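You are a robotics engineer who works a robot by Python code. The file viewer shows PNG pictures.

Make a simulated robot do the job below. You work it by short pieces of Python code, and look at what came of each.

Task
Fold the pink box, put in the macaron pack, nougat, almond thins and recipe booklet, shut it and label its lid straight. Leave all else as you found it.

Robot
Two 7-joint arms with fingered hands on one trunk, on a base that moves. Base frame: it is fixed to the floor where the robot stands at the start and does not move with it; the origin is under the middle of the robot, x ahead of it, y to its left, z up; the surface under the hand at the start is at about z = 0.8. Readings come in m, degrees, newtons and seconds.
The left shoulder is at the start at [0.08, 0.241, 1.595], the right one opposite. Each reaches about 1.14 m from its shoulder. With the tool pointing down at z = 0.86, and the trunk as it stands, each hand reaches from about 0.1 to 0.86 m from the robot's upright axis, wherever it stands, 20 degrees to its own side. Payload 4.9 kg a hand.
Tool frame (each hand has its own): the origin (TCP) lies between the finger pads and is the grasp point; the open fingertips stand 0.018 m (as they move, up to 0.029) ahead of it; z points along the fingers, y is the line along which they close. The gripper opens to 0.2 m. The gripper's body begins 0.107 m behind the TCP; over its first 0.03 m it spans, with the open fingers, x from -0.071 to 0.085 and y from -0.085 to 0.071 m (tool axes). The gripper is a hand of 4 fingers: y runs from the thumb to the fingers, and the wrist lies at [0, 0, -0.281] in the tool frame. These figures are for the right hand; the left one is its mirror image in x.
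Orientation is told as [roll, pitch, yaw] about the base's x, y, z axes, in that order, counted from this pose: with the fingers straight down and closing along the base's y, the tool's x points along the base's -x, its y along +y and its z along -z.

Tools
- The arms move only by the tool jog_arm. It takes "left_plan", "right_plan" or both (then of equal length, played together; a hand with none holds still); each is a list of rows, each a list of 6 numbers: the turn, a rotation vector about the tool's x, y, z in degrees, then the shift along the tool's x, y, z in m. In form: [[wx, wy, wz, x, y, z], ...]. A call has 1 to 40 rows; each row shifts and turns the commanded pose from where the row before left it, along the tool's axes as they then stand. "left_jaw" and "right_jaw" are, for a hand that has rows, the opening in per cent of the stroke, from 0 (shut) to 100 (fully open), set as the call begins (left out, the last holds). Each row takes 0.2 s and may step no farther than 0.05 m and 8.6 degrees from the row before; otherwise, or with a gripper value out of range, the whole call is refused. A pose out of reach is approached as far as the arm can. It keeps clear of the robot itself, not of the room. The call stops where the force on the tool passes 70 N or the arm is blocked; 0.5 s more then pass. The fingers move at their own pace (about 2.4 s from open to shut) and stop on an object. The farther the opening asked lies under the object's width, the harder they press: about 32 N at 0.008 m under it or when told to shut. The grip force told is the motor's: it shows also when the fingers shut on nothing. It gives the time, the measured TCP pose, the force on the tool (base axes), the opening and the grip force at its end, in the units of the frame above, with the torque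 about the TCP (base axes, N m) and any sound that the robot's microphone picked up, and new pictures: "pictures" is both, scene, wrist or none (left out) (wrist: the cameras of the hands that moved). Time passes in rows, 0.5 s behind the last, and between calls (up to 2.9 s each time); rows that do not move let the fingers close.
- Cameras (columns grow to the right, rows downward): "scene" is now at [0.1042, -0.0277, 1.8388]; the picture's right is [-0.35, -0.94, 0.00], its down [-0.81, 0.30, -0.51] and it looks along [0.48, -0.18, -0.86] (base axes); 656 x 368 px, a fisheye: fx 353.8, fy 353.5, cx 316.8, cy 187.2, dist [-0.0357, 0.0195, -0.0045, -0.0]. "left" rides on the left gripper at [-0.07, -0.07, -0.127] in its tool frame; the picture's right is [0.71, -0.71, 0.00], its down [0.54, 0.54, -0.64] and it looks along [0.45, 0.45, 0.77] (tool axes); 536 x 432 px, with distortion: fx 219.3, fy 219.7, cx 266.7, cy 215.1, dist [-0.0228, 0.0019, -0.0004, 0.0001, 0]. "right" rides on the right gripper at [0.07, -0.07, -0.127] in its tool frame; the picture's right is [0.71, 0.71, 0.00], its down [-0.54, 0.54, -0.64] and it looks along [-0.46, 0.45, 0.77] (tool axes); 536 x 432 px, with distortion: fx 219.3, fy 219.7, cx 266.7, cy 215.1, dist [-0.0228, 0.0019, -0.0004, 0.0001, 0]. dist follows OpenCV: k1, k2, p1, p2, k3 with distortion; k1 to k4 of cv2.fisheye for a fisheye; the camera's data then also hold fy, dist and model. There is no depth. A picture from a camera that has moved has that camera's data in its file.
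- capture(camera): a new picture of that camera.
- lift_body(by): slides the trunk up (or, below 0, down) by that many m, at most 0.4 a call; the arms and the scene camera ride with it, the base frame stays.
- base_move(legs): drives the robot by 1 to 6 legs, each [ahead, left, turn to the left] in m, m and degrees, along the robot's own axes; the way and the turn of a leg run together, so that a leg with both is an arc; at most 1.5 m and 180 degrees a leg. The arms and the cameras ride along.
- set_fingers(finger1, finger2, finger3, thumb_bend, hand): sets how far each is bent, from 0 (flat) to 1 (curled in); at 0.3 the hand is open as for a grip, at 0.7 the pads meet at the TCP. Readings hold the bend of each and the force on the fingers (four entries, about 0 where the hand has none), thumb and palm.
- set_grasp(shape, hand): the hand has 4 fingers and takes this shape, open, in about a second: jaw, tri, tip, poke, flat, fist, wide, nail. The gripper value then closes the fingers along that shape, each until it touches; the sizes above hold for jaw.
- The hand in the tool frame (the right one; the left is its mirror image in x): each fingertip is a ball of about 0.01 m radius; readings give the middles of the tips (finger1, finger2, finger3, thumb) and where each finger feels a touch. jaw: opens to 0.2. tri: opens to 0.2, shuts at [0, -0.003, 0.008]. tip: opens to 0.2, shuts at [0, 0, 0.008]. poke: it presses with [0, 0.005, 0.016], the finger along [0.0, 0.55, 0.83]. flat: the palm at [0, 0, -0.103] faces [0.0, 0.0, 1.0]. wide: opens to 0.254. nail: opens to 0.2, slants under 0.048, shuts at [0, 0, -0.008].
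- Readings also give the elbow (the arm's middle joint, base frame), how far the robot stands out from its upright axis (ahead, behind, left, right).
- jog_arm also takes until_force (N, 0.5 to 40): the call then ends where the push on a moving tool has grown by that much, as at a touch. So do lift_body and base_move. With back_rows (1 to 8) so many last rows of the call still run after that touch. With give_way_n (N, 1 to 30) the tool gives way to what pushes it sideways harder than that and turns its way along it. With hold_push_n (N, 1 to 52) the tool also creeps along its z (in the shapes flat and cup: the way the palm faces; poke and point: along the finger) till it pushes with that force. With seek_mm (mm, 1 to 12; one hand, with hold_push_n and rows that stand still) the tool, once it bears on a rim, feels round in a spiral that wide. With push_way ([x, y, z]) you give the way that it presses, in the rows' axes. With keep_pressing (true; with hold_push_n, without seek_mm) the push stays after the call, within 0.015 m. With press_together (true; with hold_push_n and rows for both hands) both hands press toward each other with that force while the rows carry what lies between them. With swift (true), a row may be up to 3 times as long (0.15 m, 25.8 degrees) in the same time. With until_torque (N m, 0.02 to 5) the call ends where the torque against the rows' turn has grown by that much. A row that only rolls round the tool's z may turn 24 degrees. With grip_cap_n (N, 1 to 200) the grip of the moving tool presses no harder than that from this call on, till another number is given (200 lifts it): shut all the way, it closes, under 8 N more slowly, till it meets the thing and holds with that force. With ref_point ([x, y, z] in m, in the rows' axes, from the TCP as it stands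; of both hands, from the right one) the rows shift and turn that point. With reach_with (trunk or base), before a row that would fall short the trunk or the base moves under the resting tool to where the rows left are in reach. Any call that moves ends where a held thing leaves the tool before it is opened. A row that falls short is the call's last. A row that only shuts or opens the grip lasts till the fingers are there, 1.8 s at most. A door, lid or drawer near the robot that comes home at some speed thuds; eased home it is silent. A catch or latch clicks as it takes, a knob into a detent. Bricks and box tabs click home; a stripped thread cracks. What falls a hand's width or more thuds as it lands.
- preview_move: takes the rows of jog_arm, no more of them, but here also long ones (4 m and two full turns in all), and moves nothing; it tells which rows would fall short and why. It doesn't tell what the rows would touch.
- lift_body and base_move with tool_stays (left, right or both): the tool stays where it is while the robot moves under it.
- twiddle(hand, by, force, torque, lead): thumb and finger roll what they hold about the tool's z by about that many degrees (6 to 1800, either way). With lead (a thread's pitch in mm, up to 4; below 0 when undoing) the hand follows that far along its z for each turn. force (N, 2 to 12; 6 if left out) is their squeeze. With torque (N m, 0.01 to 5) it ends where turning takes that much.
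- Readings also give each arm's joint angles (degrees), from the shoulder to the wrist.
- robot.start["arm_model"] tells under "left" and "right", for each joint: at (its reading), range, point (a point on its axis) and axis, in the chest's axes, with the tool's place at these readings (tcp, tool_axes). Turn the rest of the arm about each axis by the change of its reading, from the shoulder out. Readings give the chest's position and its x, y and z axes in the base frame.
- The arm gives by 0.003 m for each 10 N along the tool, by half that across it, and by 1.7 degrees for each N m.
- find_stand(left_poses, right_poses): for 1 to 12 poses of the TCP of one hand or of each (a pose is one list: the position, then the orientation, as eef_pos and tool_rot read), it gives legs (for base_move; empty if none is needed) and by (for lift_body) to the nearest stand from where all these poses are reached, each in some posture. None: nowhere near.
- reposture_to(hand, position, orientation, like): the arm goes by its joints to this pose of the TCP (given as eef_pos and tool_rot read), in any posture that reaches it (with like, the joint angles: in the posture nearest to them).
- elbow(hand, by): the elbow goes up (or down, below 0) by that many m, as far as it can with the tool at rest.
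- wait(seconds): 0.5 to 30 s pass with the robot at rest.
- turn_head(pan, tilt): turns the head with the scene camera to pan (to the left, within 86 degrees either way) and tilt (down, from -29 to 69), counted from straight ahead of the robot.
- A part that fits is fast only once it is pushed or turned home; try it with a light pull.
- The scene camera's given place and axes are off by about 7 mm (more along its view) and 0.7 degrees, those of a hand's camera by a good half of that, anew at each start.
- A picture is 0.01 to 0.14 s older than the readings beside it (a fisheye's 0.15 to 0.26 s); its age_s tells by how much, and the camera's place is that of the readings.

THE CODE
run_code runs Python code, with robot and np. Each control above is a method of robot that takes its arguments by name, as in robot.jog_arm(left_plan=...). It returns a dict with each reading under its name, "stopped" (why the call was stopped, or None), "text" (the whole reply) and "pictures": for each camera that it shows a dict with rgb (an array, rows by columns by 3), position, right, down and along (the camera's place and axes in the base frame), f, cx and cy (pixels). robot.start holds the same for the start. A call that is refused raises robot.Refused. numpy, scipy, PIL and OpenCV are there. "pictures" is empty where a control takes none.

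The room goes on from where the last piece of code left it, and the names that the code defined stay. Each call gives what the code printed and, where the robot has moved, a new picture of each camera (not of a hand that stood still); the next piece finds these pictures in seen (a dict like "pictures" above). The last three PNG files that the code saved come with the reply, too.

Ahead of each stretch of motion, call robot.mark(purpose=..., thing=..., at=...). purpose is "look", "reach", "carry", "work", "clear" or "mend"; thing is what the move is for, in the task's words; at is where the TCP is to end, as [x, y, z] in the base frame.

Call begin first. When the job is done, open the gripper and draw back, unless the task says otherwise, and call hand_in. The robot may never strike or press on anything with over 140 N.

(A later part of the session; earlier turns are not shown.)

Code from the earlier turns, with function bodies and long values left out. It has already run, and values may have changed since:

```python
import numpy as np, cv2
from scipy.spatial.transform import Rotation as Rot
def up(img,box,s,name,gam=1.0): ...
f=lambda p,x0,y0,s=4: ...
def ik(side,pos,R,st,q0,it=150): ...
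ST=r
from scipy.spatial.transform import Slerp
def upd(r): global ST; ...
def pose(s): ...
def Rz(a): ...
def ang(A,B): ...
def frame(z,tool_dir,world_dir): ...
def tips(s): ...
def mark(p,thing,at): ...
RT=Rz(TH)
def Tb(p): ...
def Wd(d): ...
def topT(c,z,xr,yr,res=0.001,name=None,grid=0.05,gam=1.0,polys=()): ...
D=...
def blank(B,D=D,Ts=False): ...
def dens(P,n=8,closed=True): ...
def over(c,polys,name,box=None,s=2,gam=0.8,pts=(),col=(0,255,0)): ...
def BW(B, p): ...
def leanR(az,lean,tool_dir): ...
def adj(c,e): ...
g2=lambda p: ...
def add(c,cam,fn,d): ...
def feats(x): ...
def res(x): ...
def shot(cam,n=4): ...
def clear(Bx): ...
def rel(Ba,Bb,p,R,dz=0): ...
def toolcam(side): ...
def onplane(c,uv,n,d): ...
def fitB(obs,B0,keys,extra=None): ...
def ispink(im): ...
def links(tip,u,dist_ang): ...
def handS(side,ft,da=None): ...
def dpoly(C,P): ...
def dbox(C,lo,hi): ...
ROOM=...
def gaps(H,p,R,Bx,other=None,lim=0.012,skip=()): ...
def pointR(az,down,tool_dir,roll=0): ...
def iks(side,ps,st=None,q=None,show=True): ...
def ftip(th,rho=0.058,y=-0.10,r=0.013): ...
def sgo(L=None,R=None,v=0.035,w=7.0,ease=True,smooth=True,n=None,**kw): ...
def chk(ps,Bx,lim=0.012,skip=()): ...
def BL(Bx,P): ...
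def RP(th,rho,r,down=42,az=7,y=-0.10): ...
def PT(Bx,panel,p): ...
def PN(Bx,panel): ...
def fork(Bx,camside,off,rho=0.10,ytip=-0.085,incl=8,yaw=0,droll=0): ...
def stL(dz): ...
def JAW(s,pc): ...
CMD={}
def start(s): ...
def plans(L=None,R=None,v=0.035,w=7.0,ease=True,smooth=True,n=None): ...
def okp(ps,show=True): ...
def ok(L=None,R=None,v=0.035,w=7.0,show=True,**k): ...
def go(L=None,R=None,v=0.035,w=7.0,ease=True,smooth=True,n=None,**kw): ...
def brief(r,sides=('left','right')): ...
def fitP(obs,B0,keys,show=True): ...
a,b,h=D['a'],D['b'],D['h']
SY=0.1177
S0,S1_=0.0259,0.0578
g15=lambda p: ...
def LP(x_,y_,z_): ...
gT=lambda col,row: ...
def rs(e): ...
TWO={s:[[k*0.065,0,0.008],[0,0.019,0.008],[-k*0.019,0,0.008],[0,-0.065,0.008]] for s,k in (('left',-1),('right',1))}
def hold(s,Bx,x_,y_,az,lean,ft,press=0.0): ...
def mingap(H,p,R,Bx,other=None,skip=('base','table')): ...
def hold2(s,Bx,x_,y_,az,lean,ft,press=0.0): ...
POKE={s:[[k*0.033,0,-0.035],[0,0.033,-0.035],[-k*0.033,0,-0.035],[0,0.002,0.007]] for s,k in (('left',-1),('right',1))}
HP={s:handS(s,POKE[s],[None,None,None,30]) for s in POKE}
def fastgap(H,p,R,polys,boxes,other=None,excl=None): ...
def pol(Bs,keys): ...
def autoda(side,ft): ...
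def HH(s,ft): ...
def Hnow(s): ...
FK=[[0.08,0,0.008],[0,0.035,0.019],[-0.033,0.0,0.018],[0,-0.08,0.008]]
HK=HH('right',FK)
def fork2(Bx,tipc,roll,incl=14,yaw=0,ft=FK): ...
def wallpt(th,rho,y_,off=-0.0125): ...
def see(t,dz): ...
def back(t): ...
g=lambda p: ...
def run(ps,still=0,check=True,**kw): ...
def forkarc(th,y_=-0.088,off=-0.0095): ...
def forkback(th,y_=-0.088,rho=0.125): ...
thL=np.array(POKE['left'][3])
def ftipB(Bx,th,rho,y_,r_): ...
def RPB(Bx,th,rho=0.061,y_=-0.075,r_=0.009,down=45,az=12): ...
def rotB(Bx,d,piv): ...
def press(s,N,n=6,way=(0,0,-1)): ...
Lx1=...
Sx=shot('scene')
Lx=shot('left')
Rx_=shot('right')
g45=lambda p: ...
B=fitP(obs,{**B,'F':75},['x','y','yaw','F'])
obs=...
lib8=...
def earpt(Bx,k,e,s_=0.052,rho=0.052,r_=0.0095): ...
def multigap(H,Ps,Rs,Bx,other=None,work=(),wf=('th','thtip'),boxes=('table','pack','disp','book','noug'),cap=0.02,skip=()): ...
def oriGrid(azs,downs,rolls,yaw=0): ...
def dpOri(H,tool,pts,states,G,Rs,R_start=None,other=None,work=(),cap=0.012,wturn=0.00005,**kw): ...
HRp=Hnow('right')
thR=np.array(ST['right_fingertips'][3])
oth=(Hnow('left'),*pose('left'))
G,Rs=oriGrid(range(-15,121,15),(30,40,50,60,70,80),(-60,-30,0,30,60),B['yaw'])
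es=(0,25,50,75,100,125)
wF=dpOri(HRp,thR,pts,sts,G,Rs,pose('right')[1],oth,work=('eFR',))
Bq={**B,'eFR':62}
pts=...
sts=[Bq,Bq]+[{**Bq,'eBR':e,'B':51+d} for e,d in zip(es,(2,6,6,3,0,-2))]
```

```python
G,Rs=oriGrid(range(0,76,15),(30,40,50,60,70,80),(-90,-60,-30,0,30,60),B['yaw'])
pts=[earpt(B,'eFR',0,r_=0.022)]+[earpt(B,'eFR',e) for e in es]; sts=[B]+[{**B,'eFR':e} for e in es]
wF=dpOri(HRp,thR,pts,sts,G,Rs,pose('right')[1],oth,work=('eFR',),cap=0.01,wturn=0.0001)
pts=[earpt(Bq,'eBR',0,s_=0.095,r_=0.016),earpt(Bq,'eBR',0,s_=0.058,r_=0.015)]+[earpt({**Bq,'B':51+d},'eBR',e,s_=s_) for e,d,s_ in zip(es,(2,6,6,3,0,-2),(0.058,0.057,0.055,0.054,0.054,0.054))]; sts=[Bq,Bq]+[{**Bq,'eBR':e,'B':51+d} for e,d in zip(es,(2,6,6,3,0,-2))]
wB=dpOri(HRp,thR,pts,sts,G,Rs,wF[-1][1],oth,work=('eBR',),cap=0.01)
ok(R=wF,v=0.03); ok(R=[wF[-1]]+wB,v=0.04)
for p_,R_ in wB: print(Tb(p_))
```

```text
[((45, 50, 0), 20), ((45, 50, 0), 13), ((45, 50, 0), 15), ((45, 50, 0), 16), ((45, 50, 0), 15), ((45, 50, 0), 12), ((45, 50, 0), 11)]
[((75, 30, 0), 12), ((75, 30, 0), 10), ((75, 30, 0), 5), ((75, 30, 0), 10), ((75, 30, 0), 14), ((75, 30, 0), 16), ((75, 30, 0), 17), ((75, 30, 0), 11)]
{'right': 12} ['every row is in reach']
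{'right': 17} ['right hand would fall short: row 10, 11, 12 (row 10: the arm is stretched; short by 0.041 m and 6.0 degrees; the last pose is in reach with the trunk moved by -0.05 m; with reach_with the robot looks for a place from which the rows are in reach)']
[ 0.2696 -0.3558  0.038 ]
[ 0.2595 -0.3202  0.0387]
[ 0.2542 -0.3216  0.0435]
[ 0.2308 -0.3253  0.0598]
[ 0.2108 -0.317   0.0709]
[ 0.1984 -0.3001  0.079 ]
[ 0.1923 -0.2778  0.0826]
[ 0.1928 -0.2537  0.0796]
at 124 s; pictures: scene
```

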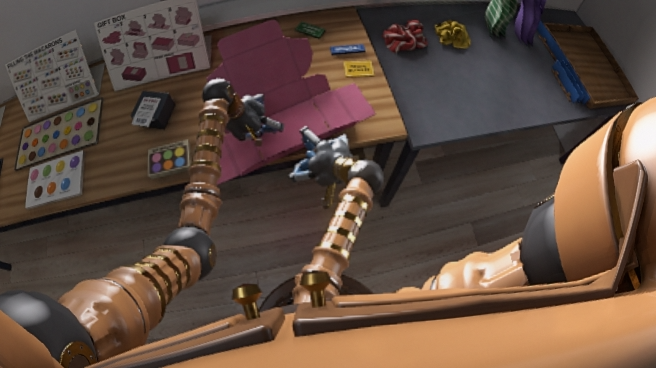

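```python
p,R=start('right'); Rm=Slerp([0,1],Rot.from_matrix([R,wF[0][1]]))(0.5).as_matrix()
mid=((p+wF[0][0])/2+Wd(Rz(B['yaw'])@[-0.012,0,0.003]),Rm)
good,ps=ok(R=[mid,wF[0]],v=0.035); chk(ps,B,lim=0.005)
mark('reach','pink box front right ear',wF[0][0]); r=run(ps)
mark('work','pink box front right ear',wF[-1][0])
e135=(earpt(B,'eFR',132)-wF[-1][1]@thR,wF[-1][1])
r=go(R=wF[1:-1]+[e135],v=0.016,still=2); print(BL(B,tips('right')[3]))
Sx1=shot('scene')
back=[(earpt(B,'eFR',e,r_=r_)-wF[-1][1]@thR,wF[-1][1]) for e,r_ in ((100,0.012),(70,0.016))]+[(BW(B,[-0.04,-0.215,0.10]),wF[-1][1])]
r=go(R=back,v=0.025,pictures='both')
Sx=shot('scene'); Rx_=shot('right')
over(Sx1,blank({**B,'eFR':130}),'a.png',box=(260,70,400,190),s=6,gam=0.6); over(Rx_,blank({**B,'eFR':65}),'b.png',s=2,gam=0.7); over(Sx,blank({**B,'eFR':65}),'c.png',box=(260,70,400,190),s=6,gam=0.6)
```

```text
{'right': 7} ['every row is in reach']
  err right [-0.3 -0.7 -1.2] 0.3
t 126.5 stopped: None
  right [ 0.0204 -0.374   0.0519] F(table) [-0.2 -0.6  0.7] w 0.0 ff [0.1, 0.0, 0.0, 0.1, 0.0, 0.0] q [82, 4, -66, 88, 43, -80, -79]
    left_still pressing with : 28
    left_touch : [None, None, None, [0.0058, 0.0049, 0.0163]]
  err right [ 1.  -0.5  2.6] 0.4
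t 129.4 stopped: None
  right [ 0.0636 -0.2805  0.0752] F(table) [ 0.2 -0.7  0.3] w 0.0 ff [0.0, 0.1, 0.1, 0.0, 0.8, 0.0] q [68, 10, -70, 89, 44, -72, -63]
    left_still pressing with : 28
    left_touch : [None, None, None, [0.0055, 0.005, 0.0158]]
    right_touch : [None, None, None, [0.0087, -0.0002, 0.0095]]
[-0.0523 -0.0943  0.0655]
  err right [-2.3 -1.7 -1.7] 0.4
t 132.1 stopped: None
  right [ 0.1061 -0.3916  0.1023] F(table) [-0.5  0.6  1. ] w 0.0 ff [0.1, 0.1, 0.0, 0.0, 0.0, 0.0] q [65, 22, -65, 82, 55, -73, -65]
    left_still pressing with : 28
    left_touch : [None, None, None, [0.0058, 0.0045, 0.0174]]
at 132 s; pictures: scene, right, a.png, b.png, c.png
```

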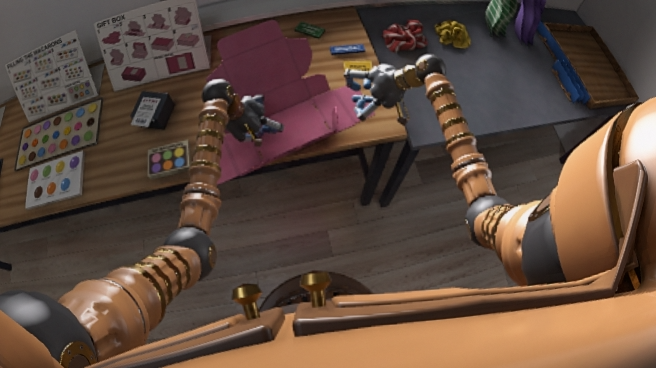

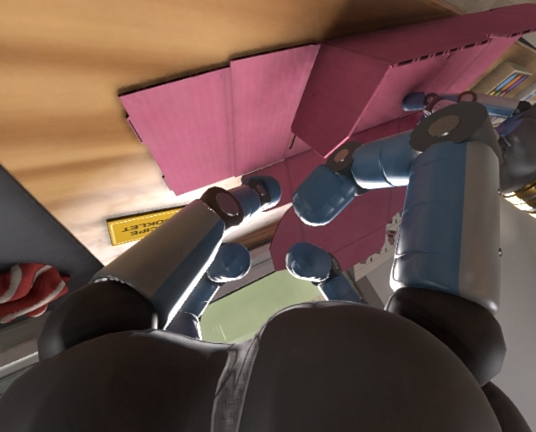

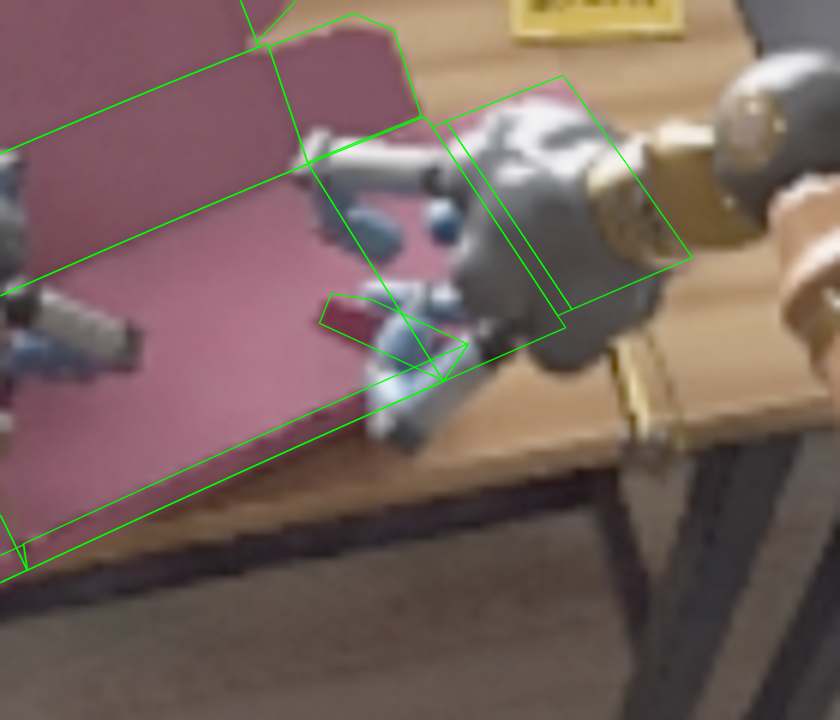

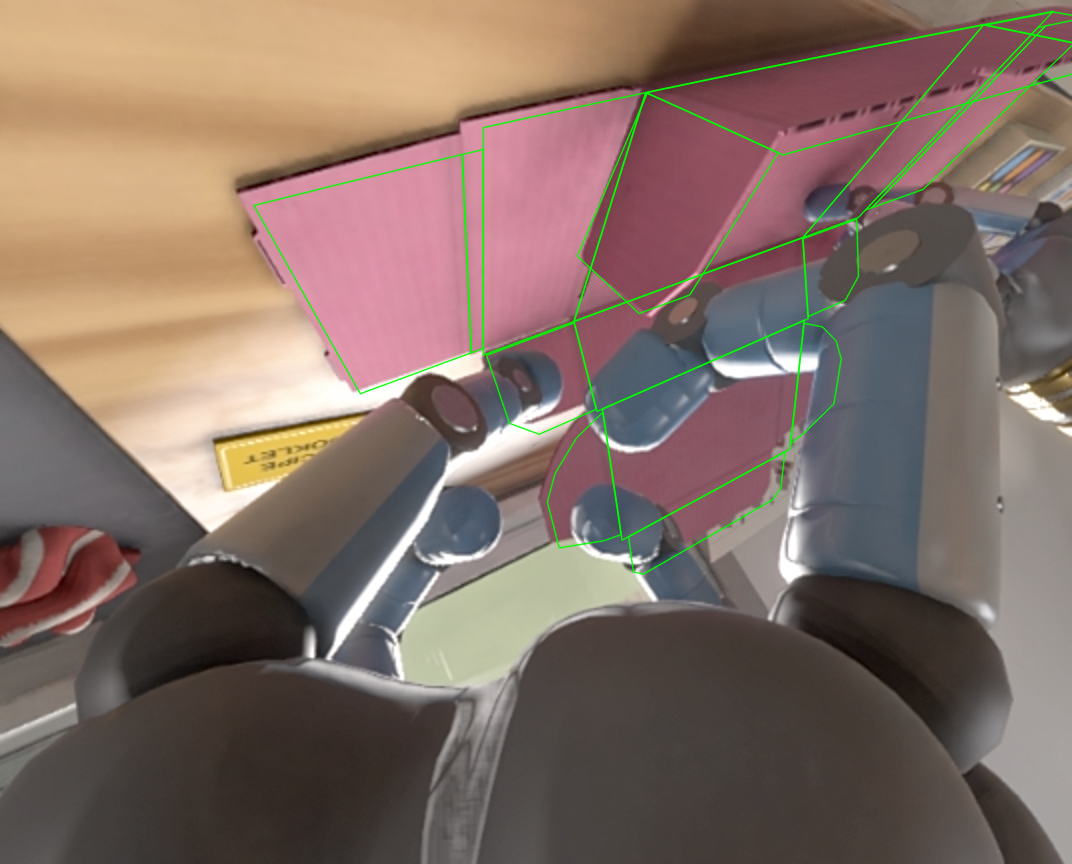

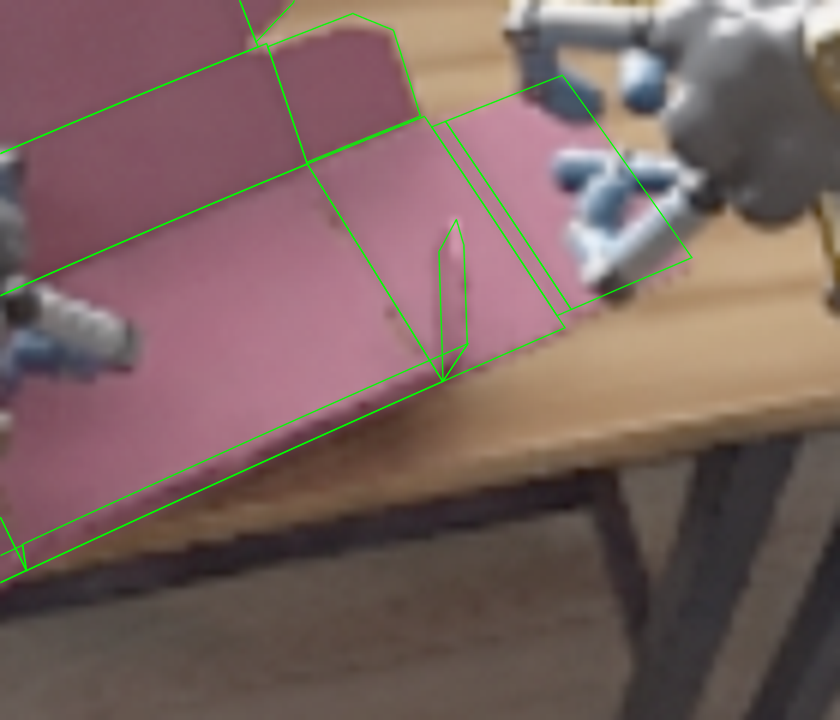

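```python
B['F']=70; B['eFR']=66
def bendtip(bd):
    return float(np.interp(bd,[0,0.3,0.7],[0.1415,0.11,0.01])),float(np.interp(bd,[0,0.15,0.3,0.7],[-0.012,0.0,0.008,0.008]))
def CUP(b2,bt):
    r2,z2=bendtip(b2); rt,zt=bendtip(bt)
    return [[0.0322,0.003,0.018],[0,r2,z2],[-0.0322,0.0025,0.018],[0,-rt,zt]]
def cup(Bx,x_,y_,down=28,az=90):
    z=Wd(Rz(Bx['yaw']+az)@[np.cos(np.radians(down)),0,-np.sin(np.radians(down))])
    R_=frame(z,(0,1),Wd(Rz(Bx['yaw'])@[1,0,0])); return (BW(Bx,[x_,y_,0.0105])-R_@np.array([-0.0322,0.0025,0.018]),R_)
Bo={**B,'eBR':62}; Bc={**Bo,'F':90,'B':90}
for dn in (24,28,32):
  for y_ in (-0.10,-0.09):
    cp=cup(B,0.008,y_,dn)
    print(dn,y_,'open',gaps(HH('right',CUP(0.0,0.1)),*cp,Bo,lim=0.005,skip=('table',)),'\n      shut',gaps(HH('right',CUP(0.405,0.34)),*cp,Bc,lim=0.005,skip=('table',)))
cp=cup(B,0.008,-0.095,28)
def stM(dx,dz): return {**ST,'chest position':np.array(ST['chest position'])+Wd([dx,0,dz])}
for dx,dz in ((0,-0.2),(0,-0.28),(0.08,-0.15),(0.08,-0.22)):
    st=stM(dx,dz); q=np.array([50,20,-35,70,85,-95,10.]); o=[]
    for P_ in (pose('right'),wB[0],wB[-1],cp): q,e=ik('right',*P_,st,q); o.append((q.round(0).tolist(),round(float(e),3)))
    print(dx,dz,o,ik('left',*pose('left'),st,ST['left_joint angles'])[0].round(0))
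```

```text
24 -0.1 open {'base:f3': -1, 'base:f3tip': -3, 'F:th': 0, 'B:f2': -2, 'lid:f2': -1, 'lid:f2tip': 4, 'eFR:th': 0, 'eBR:f2': -1, 'oR:f3': 2, 'wR:f2': -7, 'wR:f2tip': 4} 
      shut {'base:f3': -1, 'base:f3tip': -3, 'F:th': 0, 'F:thtip': 1, 'B:f2': -4, 'B:f2tip': -5, 'eFR:th': 0, 'eBR:f2': -2, 'eBR:f3': -2, 'oR:f3': 2}
24 -0.09 open {'base:f3': -1, 'base:f3tip': -3, 'F:th': -5, 'B:f2': -8, 'lid:f2': -7, 'lid:f2tip': 4, 'eFR:th': -5, 'eBR:f2': -6, 'oR:f3': 4, 'wR:f2': -10} 
      shut {'base:f3': -1, 'base:f3tip': -3, 'F:th': -1, 'F:thtip': 0, 'B:f2': -4, 'B:f2tip': -5, 'eFR:th': -1, 'eBR:f2': 0, 'eBR:f3': -2, 'oR:f3': 4}
28 -0.1 open {'base:f3': 0, 'base:f3tip': -3, 'F:th': -2, 'B:f2': -4, 'lid:f2': -4, 'lid:f2tip': 3, 'eFR:th': -2, 'eBR:f2': -3, 'oR:f3': 3, 'wR:f2': -9, 'wR:f2tip': 4} 
      shut {'base:f3': 0, 'base:f3tip': -3, 'F:th': 0, 'F:thtip': 0, 'B:f2': -4, 'B:f2tip': -5, 'eFR:th': 0, 'eBR:f2': -1, 'eBR:f3': -2, 'oR:f3': 3}
28 -0.09 open {'base:f3': 0, 'base:f3tip': -3, 'F:th': -8, 'B:f2': -7, 'lid:f2': -9, 'lid:f2tip': 3, 'eFR:th': -8, 'eBR:f2': -5, 'wR:f2': -11} 
      shut {'base:f3': 0, 'base:f3tip': -3, 'F:th': -1, 'F:thtip': 0, 'B:f2': -4, 'B:f2tip': -5, 'eFR:th': -1, 'eBR:f2': 1, 'eBR:f3': -2, 'wR:f2': 2}
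32 -0.1 open {'base:f3': 1, 'base:f3tip': -3, 'F:th': -4, 'B:f2': -4, 'lid:f2': -7, 'lid:f2tip': 3, 'eFR:th': -4, 'eBR:f2': -3, 'oR:f3': 4, 'wR:f2': -10, 'wR:f2tip': 4} 
      shut {'base:f3': 1, 'base:f3tip': -3, 'F:th': -1, 'F:thtip': 0, 'B:f2': -4, 'B:f2tip': -5, 'eFR:th': -1, 'eBR:f2': 0, 'eBR:f3': -2, 'oR:f3': 4, 'wR:f2': 1}
32 -0.09 open {'base:f3': 1, 'base:f3tip': -3, 'F:th': -9, 'B:f2': -5, 'lid:f2': -10, 'lid:f2tip': 3, 'eFR:th': -9, 'eBR:f2': -3, 'wR:f2': -10} 
      shut {'base:f3': 1, 'base:f3tip': -3, 'F:th': -2, 'F:thtip': 0, 'B:f2': -4, 'B:f2tip': -5, 'lid:f2': 4, 'eFR:th': -2, 'eBR:f2': 2, 'eBR:f3': -2, 'wR:f2': -5}
0 -0.2 [([56.0, 25.0, -49.0, 102.0, 54.0, -93.0, -50.0], 0.0), ([28.0, 54.0, -47.0, 32.0, 96.0, -84.0, -102.0], 0.035), ([34.0, 44.0, -51.0, 58.0, 93.0, -83.0, -86.0], 0.0), ([34.0, 44.0, -55.0, 54.0, 97.0, -94.0, -8.0], 0.0)] [  -7.   22.   -4.   93.   16. -105.   -7.]
0 -0.28 [([54.0, 31.0, -48.0, 107.0, 59.0, -98.0, -41.0], 0.0), ([19.0, 66.0, -39.0, 9.0, 94.0, -92.0, -110.0], 0.002), ([12.0, 67.0, -35.0, 9.0, 94.0, -97.0, -107.0], 0.075), ([13.0, 64.0, -35.0, 9.0, 90.0, -108.0, -27.0], 0.07)] [  13.   29.  -32.   99.   29. -110.    6.]
0.08 -0.15 [([65.0, 10.0, -49.0, 110.0, 46.0, -100.0, -60.0], 0.0), ([29.0, 49.0, -43.0, 30.0, 92.0, -88.0, -109.0], 0.0), ([41.0, 31.0, -49.0, 72.0, 83.0, -87.0, -85.0], 0.0), ([41.0, 30.0, -50.0, 68.0, 84.0, -99.0, -6.0], 0.0)] [  -8.   10.   -5.  102.   14. -102.   -7.]
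0.08 -0.22 [([63.0, 15.0, -49.0, 116.0, 51.0, -104.0, -50.0], 0.0), ([35.0, 46.0, -43.0, 48.0, 89.0, -91.0, -96.0], 0.0), ([42.0, 32.0, -48.0, 80.0, 83.0, -90.0, -76.0], 0.0), ([42.0, 30.0, -48.0, 77.0, 85.0, -103.0, 3.0], 0.0)] [  -8.   13.   -5.  108.   15. -111.   -4.]
at 132 s; pictures: none, as the robot has not moved
```

```python
mark('reach','pink box back right ear',wB[0][0])
r=upd(robot.base_move(legs=[[0.08,0,0]],tool_stays='both')); brief(r)
r=upd(robot.lift_body(by=-0.16,tool_stays='both')); brief(r); CMD.clear(); print(r['robot x, y, heading'],r['chest position'])
Sx=shot('scene'); Lx=shot('left')
over(Lx,blank(B),'a.png',s=1.5,gam=0.6); over(Sx,blank(B),'b.png',box=(170,10,420,230),s=4,gam=0.6)
```

```text
t 135.0 stopped: None
  left [ 0.0985 -0.077   0.0178] F(table) [-0.2  3.2 27. ] w 0.0 ff [0.0, 0.1, 0.0, 0.0, 27.1, 0.0] q [-8, 7, -5, 85, 14, -82, -12]
  right [ 0.1052 -0.3921  0.1022] F(table) [-0.1  0.1  0.3] w 0.0 ff [0.0, 0.0, 0.1, 0.0, 0.1, 0.1] q [85, 7, -70, 94, 44, -85, -73]
    left_still pressing with : 28
    left_touch : [None, None, None, [0.0065, 0.0052, 0.016]]
t 138.1 stopped: None
  left [ 0.0982 -0.0773  0.0173] F(table) [ 3.5  0.6 25.8] w 0.0 ff [0.0, 0.0, 0.0, 0.0, 26.1, 0.1] q [-8, 10, -5, 104, 14, -103, -7]
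  right [ 0.105  -0.3924  0.102 ] F(table) [ 0.3 -0.1 -0.8] w 0.0 ff [0.0, 0.0, 0.0, 0.1, 0.0, 0.1] q [79, 15, -67, 112, 51, -96, -54]
    left_still pressing with : 28
    left_touch : [None, None, None, [0.0065, 0.0054, 0.0145]]
[-0.115, -0.0284, -11.8] [-0.1135, -0.0275, 1.3945]
at 138 s; pictures: scene, a.png, b.png
```

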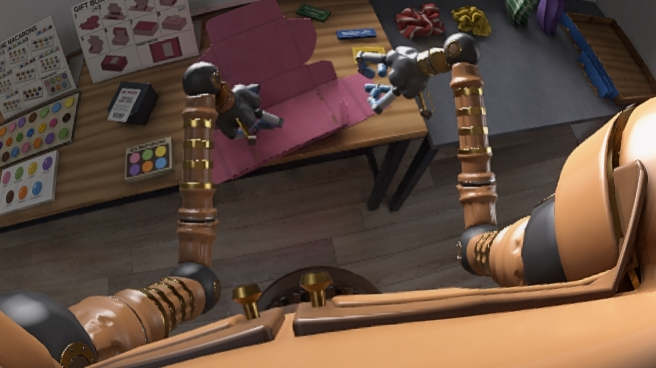

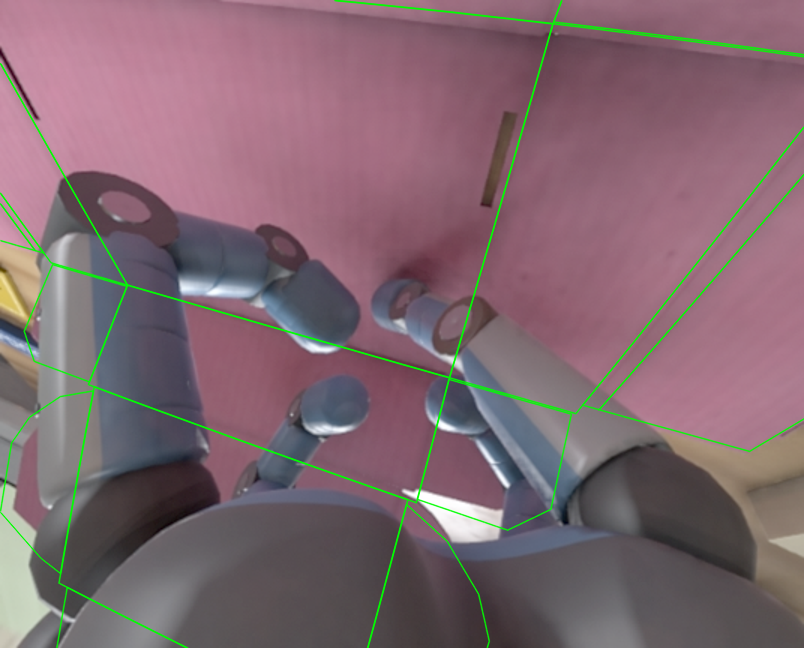

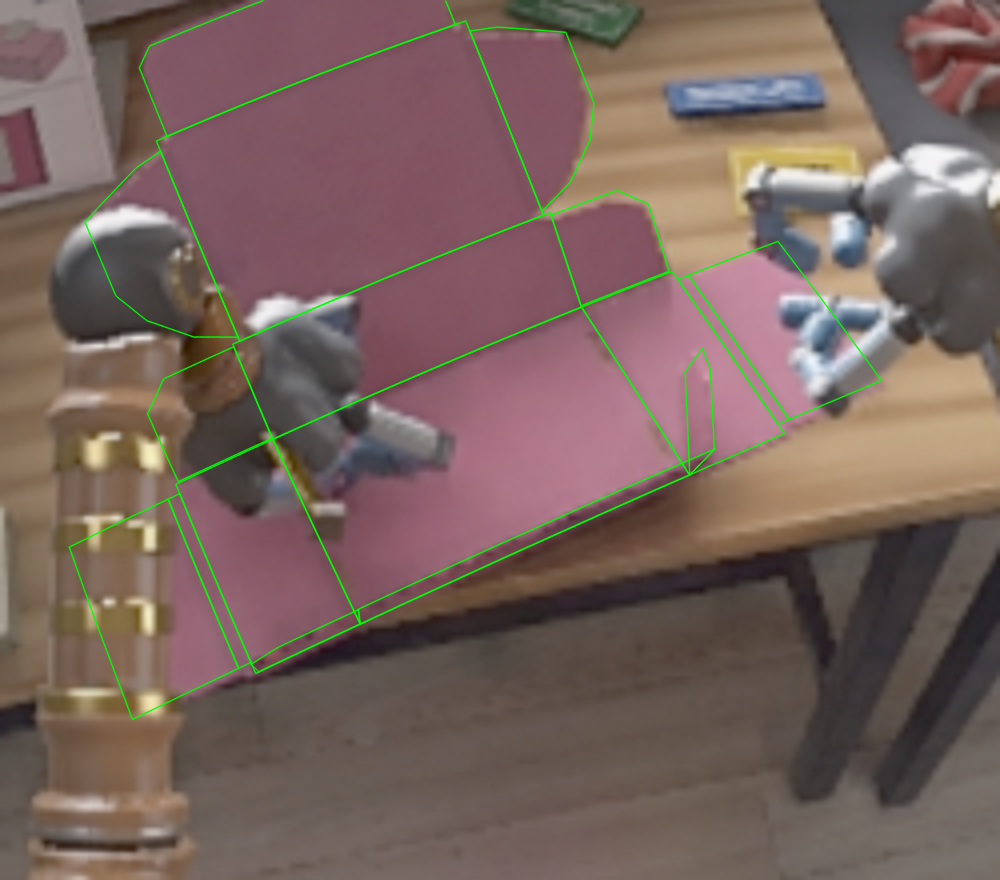

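```python
Rb=wB[0][1]; p,R=start('right')
app=[(wB[0][0]+Wd([-0.05,-0.03,0.04]),Slerp([0,1],Rot.from_matrix([R,Rb]))(0.8).as_matrix()),wB[0],wB[1]]
good,ps=ok(R=app,v=0.03); chk(ps,B,lim=0.006)
r=run(ps,pictures='wrist')
Rx_=shot('right'); over(Rx_,blank(B),'a.png',s=2,gam=0.7,pts=[tips('right')[3]]); print(BL(B,tips('right')[3]))
```

```text
{'right': 10} ['every row is in reach']
8 right {'eBR:th': 4, 'eBR:thtip': 4}
9 right {'eBR:th': -1, 'eBR:thtip': 2}
  err right [-1.   3.7 -0.1] 0.1
t 140.7 stopped: None
  right [ 0.2585 -0.3165  0.0386] F(table) [ 0.8 -0.9  0.1] w 0.0 ff [0.1, 0.0, 0.0, 0.0, 0.5, 0.0] q [35, 44, -52, 46, 95, -84, -99]
    left_still pressing with : 28
    left_touch : [None, None, None, [0.006, 0.0051, 0.0165]]
    right_touch : [None, None, None, [0.0066, -0.0053, -0.0132]]
[ 0.1256 -0.1748  0.0307]
at 141 s; pictures: scene, right, a.png
```

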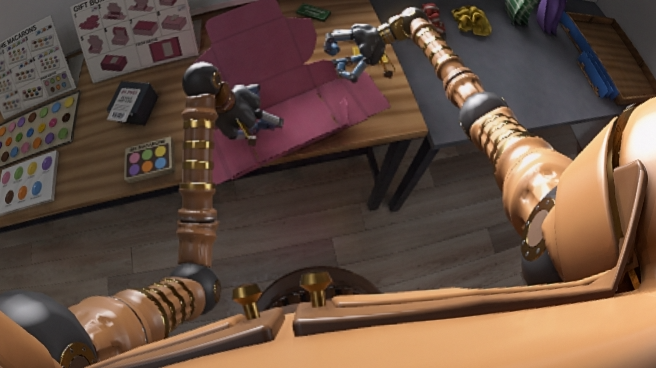

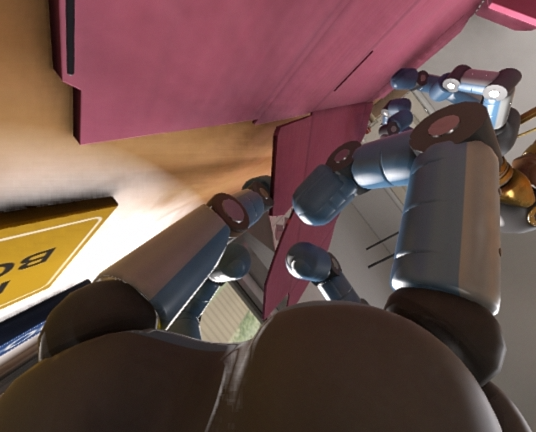

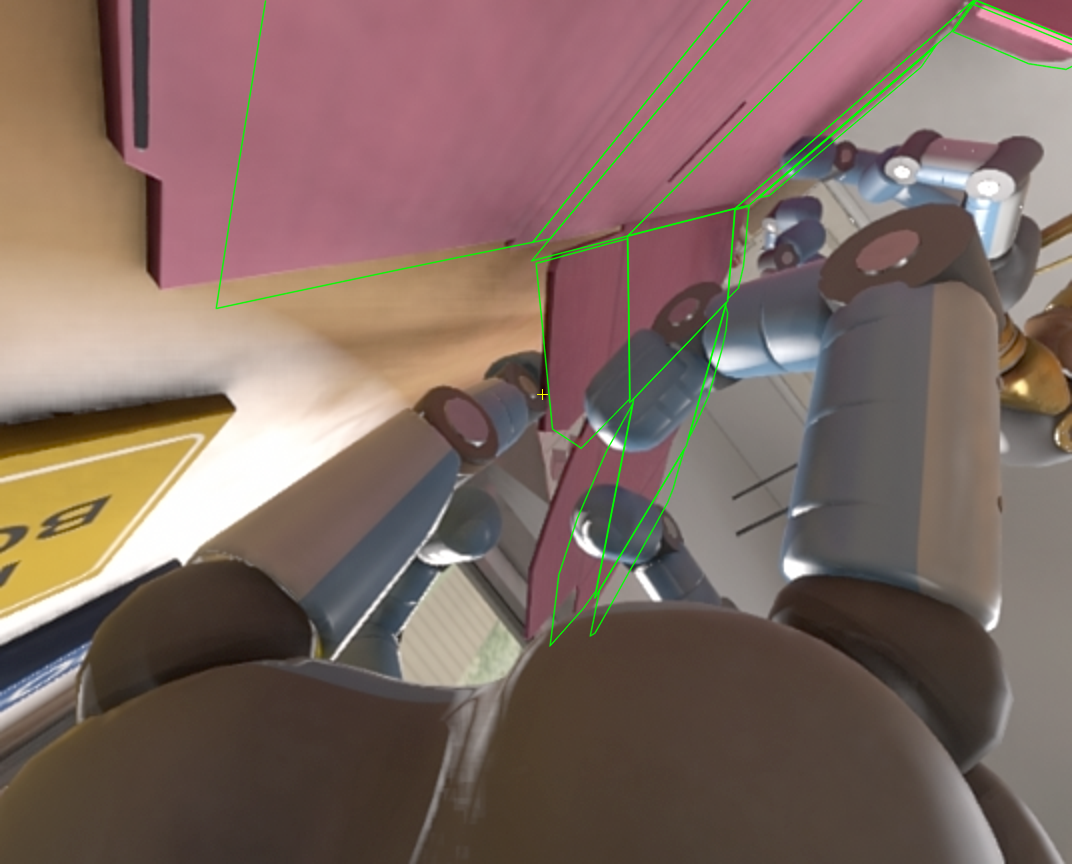

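```python
import inspect
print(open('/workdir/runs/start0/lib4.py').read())
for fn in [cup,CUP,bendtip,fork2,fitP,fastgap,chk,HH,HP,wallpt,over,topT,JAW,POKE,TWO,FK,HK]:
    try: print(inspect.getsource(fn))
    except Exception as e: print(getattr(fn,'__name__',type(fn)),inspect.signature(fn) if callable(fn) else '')
cs=shot('scene'); cl=shot('left'); cr=shot('right')
up(cs['rgb'],(0,0,656,368),2,'a.png'); up(cl['rgb'],(0,0,536,432),2,'b.png'); up(cr['rgb'],(0,0,536,432),2,'c.png')
```

```text
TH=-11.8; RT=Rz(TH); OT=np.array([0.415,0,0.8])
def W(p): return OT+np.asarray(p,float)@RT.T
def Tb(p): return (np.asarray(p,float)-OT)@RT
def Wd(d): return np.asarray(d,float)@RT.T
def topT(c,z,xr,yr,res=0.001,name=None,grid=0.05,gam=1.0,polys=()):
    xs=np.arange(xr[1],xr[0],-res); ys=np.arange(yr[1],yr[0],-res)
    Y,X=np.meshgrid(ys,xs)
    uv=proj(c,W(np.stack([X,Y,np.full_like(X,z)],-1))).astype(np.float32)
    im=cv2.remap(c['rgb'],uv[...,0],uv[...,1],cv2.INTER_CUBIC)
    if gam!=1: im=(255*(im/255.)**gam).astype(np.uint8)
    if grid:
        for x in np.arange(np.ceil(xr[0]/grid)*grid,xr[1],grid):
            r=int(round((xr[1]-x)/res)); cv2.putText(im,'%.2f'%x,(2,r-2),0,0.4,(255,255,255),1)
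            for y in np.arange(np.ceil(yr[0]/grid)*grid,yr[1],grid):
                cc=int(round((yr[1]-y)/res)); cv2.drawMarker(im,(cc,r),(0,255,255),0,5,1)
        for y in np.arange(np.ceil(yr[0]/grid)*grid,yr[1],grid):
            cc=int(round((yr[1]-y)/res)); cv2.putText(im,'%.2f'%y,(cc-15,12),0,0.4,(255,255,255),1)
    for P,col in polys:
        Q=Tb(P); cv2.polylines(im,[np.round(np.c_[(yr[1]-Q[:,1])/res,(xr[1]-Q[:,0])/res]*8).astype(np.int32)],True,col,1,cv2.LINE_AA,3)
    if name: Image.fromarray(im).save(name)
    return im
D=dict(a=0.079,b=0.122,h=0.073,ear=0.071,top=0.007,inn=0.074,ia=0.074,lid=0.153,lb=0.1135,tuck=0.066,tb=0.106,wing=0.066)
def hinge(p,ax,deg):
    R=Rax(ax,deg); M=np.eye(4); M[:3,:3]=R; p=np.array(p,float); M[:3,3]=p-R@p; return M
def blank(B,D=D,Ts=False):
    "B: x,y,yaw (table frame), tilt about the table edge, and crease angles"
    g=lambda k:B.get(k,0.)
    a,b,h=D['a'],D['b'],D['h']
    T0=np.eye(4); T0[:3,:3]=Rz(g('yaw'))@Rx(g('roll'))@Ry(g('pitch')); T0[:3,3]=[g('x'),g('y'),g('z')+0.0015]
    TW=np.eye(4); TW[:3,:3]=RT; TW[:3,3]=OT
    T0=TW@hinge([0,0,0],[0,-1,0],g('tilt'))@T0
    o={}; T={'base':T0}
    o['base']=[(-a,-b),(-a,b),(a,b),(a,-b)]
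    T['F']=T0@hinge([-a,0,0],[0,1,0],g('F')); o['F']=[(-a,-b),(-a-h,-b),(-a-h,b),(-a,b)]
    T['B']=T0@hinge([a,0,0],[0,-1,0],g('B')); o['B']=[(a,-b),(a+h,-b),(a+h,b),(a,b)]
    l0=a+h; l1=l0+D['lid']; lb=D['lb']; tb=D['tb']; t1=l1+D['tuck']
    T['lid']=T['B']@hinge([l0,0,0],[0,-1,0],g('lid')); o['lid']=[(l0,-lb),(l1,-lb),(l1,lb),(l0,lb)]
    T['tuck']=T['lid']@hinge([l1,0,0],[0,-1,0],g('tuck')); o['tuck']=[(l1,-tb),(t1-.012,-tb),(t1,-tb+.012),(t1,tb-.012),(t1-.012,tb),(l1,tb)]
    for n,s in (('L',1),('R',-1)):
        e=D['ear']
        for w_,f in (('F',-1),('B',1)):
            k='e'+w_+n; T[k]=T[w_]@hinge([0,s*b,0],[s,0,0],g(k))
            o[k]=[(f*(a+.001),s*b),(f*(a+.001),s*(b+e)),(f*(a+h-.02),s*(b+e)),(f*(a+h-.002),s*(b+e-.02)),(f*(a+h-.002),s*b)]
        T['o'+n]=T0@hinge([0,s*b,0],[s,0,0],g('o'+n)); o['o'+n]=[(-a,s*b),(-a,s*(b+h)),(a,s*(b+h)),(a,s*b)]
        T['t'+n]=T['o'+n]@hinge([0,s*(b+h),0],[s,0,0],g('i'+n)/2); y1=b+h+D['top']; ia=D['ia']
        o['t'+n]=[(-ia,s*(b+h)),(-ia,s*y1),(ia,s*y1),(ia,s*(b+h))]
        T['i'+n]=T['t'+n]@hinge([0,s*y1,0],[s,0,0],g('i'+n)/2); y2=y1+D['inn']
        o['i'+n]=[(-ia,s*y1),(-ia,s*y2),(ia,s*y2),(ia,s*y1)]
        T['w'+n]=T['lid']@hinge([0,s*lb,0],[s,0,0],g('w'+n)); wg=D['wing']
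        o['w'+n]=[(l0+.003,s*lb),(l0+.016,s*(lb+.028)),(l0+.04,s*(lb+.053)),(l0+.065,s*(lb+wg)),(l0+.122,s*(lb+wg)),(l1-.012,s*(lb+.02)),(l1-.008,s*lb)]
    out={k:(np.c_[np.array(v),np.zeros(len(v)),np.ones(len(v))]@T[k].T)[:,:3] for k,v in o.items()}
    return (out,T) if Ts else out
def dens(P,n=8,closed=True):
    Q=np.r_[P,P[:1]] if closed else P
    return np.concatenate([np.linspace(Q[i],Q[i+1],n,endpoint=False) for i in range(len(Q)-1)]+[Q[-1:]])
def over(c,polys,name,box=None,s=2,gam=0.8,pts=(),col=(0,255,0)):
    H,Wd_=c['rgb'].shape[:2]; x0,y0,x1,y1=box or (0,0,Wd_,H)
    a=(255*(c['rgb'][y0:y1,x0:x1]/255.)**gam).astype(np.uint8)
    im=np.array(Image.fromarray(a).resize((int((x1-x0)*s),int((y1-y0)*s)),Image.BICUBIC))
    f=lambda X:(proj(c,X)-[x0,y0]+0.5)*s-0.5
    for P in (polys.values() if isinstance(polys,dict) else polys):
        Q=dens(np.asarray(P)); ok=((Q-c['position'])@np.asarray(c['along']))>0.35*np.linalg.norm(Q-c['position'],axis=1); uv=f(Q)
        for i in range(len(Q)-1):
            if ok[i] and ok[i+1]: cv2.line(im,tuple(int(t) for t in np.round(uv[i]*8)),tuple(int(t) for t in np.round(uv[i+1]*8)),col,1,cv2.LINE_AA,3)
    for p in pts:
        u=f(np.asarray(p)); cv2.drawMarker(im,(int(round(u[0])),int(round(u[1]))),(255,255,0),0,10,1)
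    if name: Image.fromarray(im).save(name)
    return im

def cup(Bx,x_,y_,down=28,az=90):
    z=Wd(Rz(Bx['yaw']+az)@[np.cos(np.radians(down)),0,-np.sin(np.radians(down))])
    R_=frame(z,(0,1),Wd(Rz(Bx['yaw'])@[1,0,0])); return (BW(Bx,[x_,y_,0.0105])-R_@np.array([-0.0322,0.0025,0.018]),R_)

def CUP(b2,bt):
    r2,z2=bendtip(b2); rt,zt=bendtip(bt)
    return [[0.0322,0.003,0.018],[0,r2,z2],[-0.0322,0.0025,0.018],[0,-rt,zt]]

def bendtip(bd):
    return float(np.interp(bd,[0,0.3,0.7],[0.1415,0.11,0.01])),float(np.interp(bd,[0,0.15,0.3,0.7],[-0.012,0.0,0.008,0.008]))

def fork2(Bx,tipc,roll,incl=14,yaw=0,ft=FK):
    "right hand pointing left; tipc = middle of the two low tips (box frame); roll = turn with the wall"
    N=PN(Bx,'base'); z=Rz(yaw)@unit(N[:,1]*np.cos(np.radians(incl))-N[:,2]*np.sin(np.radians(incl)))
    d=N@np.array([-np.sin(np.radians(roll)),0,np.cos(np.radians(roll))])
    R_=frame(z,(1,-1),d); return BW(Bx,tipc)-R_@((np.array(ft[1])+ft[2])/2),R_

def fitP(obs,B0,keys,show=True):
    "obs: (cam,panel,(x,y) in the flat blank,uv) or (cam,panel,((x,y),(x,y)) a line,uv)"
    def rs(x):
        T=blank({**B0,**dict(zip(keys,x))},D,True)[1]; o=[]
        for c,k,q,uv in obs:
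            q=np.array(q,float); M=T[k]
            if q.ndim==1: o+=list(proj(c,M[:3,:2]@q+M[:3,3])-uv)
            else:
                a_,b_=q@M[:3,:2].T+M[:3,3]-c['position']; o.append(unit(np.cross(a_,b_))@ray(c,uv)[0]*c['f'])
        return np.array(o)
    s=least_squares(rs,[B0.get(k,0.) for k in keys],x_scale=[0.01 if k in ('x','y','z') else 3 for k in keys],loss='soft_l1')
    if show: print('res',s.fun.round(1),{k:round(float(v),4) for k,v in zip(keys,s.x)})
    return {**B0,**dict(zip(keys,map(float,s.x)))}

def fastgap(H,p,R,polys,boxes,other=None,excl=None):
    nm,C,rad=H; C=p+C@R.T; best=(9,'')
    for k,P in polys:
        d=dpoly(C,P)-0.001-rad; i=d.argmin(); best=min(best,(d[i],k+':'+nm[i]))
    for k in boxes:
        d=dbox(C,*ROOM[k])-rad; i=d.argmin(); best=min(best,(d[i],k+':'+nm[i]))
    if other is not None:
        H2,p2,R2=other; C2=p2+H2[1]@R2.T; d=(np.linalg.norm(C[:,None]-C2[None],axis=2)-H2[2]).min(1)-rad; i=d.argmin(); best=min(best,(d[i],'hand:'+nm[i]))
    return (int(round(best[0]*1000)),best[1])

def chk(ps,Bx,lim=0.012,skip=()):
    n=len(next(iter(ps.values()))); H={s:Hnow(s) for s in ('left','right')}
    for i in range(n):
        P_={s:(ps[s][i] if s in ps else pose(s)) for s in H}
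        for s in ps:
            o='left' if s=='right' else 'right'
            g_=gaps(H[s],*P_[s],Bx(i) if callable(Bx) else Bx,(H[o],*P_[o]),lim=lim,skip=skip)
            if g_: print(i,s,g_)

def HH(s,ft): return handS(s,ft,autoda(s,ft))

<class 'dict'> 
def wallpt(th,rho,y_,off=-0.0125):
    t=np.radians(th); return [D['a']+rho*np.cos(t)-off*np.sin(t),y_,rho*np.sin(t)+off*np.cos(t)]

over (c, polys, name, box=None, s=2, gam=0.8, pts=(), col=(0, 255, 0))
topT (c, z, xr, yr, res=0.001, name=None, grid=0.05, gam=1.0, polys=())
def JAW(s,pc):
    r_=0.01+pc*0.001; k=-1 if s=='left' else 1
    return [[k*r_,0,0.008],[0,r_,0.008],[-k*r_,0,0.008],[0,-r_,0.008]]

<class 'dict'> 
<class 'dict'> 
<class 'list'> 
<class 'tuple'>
at 141 s; pictures: a.png, b.png, c.png
```

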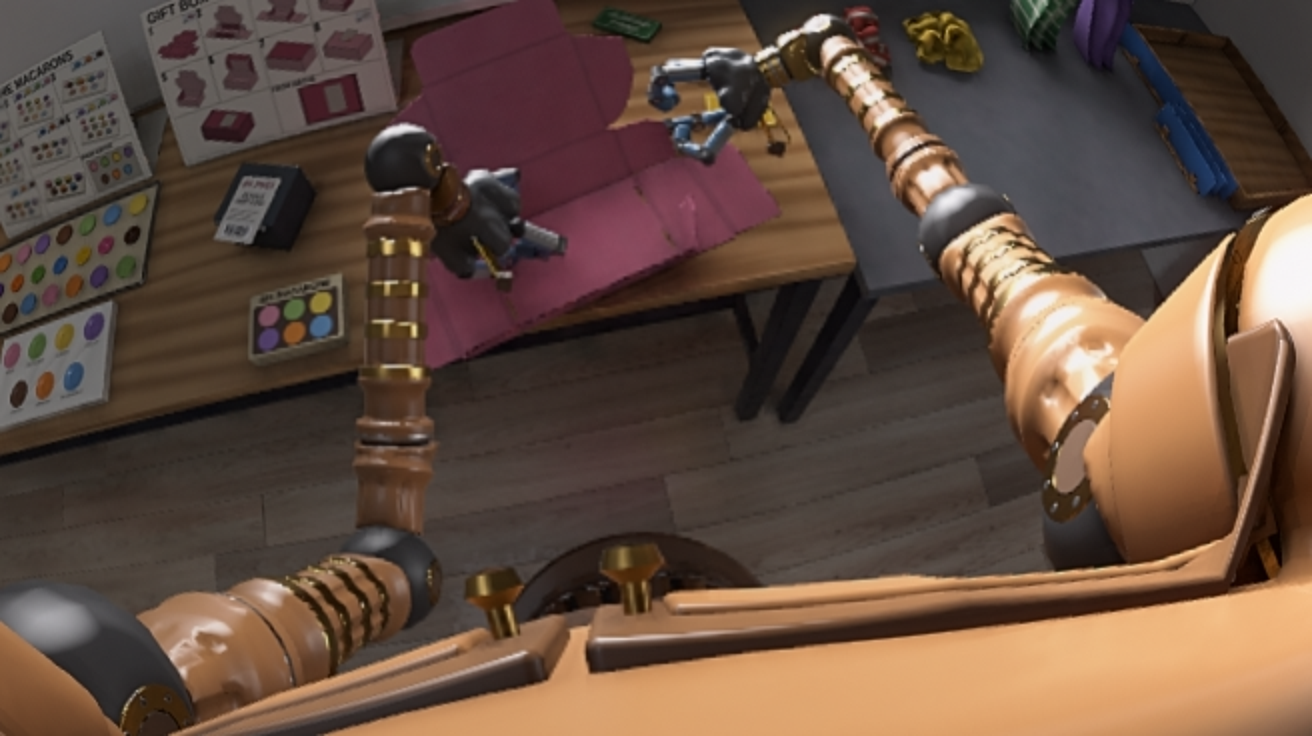

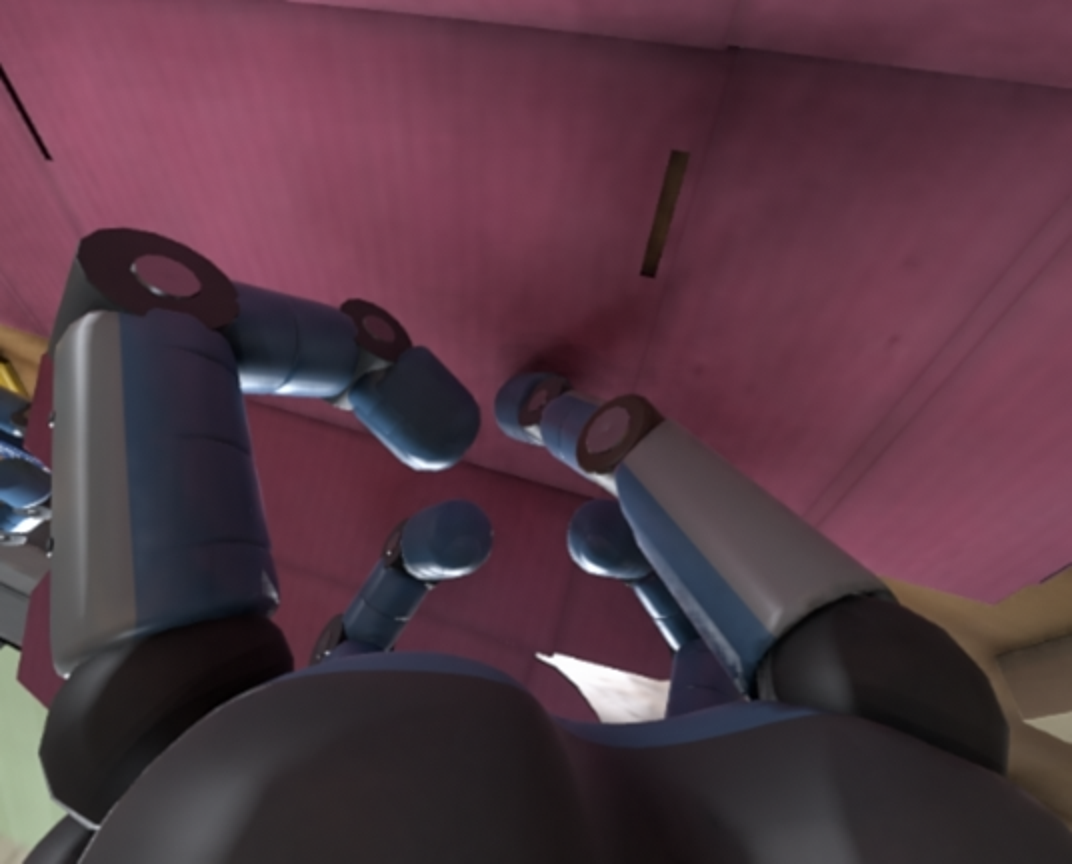

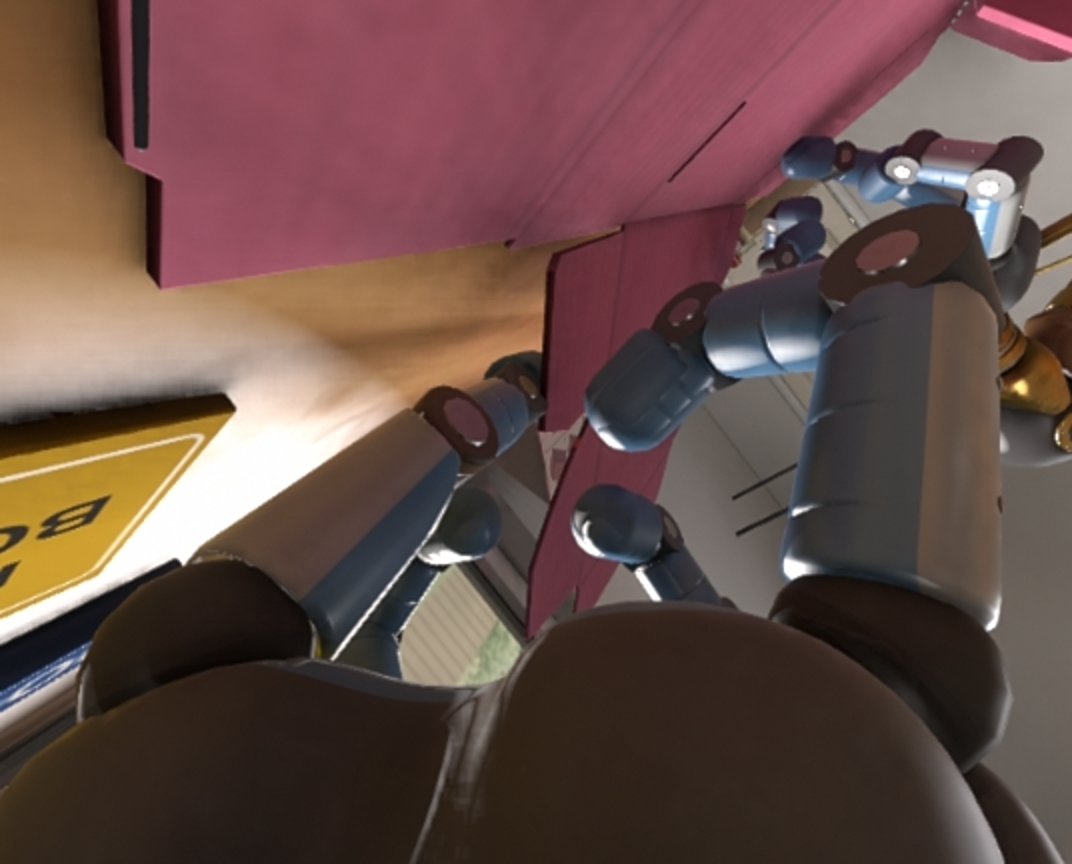

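```python
for p,R in wB: 
    print(BL(B,p+R@thR).round(4),(R[:,2]@RT@Rz(B['yaw'])).round(2))
print(BL(B,tips('right')).round(4)); print(BL(B,tips('left')).round(4)); print(CMD.keys())
print(thR,thL,D)
good,ps=ok(R=wB[2:],v=0.016)
```

```text
[ 0.1262 -0.2163  0.0303] [ 0.22  0.84 -0.5 ]
[ 0.1254 -0.1793  0.031 ] [ 0.22  0.84 -0.5 ]
[ 0.1199 -0.1793  0.0358] [ 0.22  0.84 -0.5 ]
[ 0.0963 -0.177   0.052 ] [ 0.22  0.84 -0.5 ]
[ 0.0791 -0.1639  0.0632] [ 0.22  0.84 -0.5 ]
[ 0.0714 -0.1445  0.0713] [ 0.22  0.84 -0.5 ]
[ 0.0711 -0.1213  0.0749] [ 0.22  0.84 -0.5 ]
[ 0.0776 -0.0981  0.0718] [ 0.22  0.84 -0.5 ]
[[ 0.0825 -0.2046  0.054 ]
 [ 0.119  -0.1976  0.0835]
 [ 0.1482 -0.2233  0.0541]
 [ 0.1256 -0.1748  0.0307]]
[[0.0033 0.0744 0.0595]
 [0.052  0.0787 0.0593]
 [0.0465 0.1249 0.0457]
 [0.0314 0.0851 0.0121]]
dict_keys([])
[0.0001 0.0001 0.0076] [0.    0.002 0.007] {'a': 0.081, 'b': 0.1213, 'h': 0.0753, 'ear': 0.073, 'top': 0.009, 'inn': 0.078, 'ia': 0.0723, 'lid': 0.154, 'lb': 0.116, 'tuck': 0.066, 'tb': 0.108, 'wing': 0.066}
{'right': 10} ['every row is in reach']
at 141 s; pictures: scene
```

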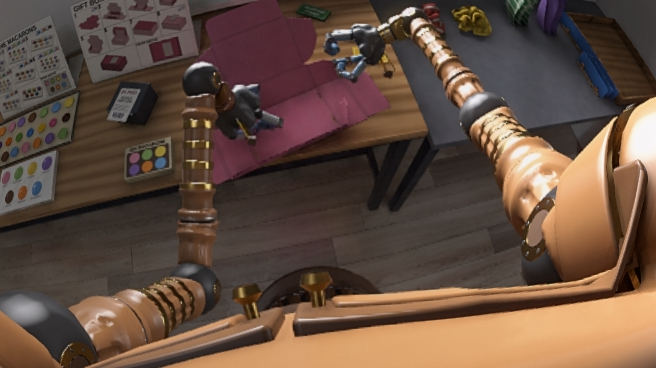

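```python
mark('work','back-right ear of the pink box',wB[-1][0])
r=run(ps)
print(BL(B,tips('right')).round(4))
cs=shot('scene'); cr=shot('right')
over(cs,blank({**B,'eBR':125}),'a.png',box=(180,0,420,200),s=5)
over(cr,blank({**B,'eBR':125}),'b.png',s=2)
```

```text
err right [ 2.2 -5.   0.9] 0.1
t 143.3 stopped: None
  right [ 0.195  -0.2587  0.0805] F(table) [ 0.  -0.1 -0.4] w 0.0 ff [0.1, 0.0, 0.1, 0.1, 0.7, 0.0] q [45, 34, -56, 74, 87, -84, -83]
    left_still pressing with : 28
    left_touch : [None, None, None, [0.0057, 0.005, 0.0149]]
    right_touch : [None, None, None, [-0.0058, 0.0001, 0.0182]]
[[ 0.0357 -0.1327  0.0959]
 [ 0.0722 -0.1256  0.1254]
 [ 0.1013 -0.1513  0.096 ]
 [ 0.0785 -0.1032  0.0736]]
at 143 s; pictures: scene, right, a.png, b.png
```

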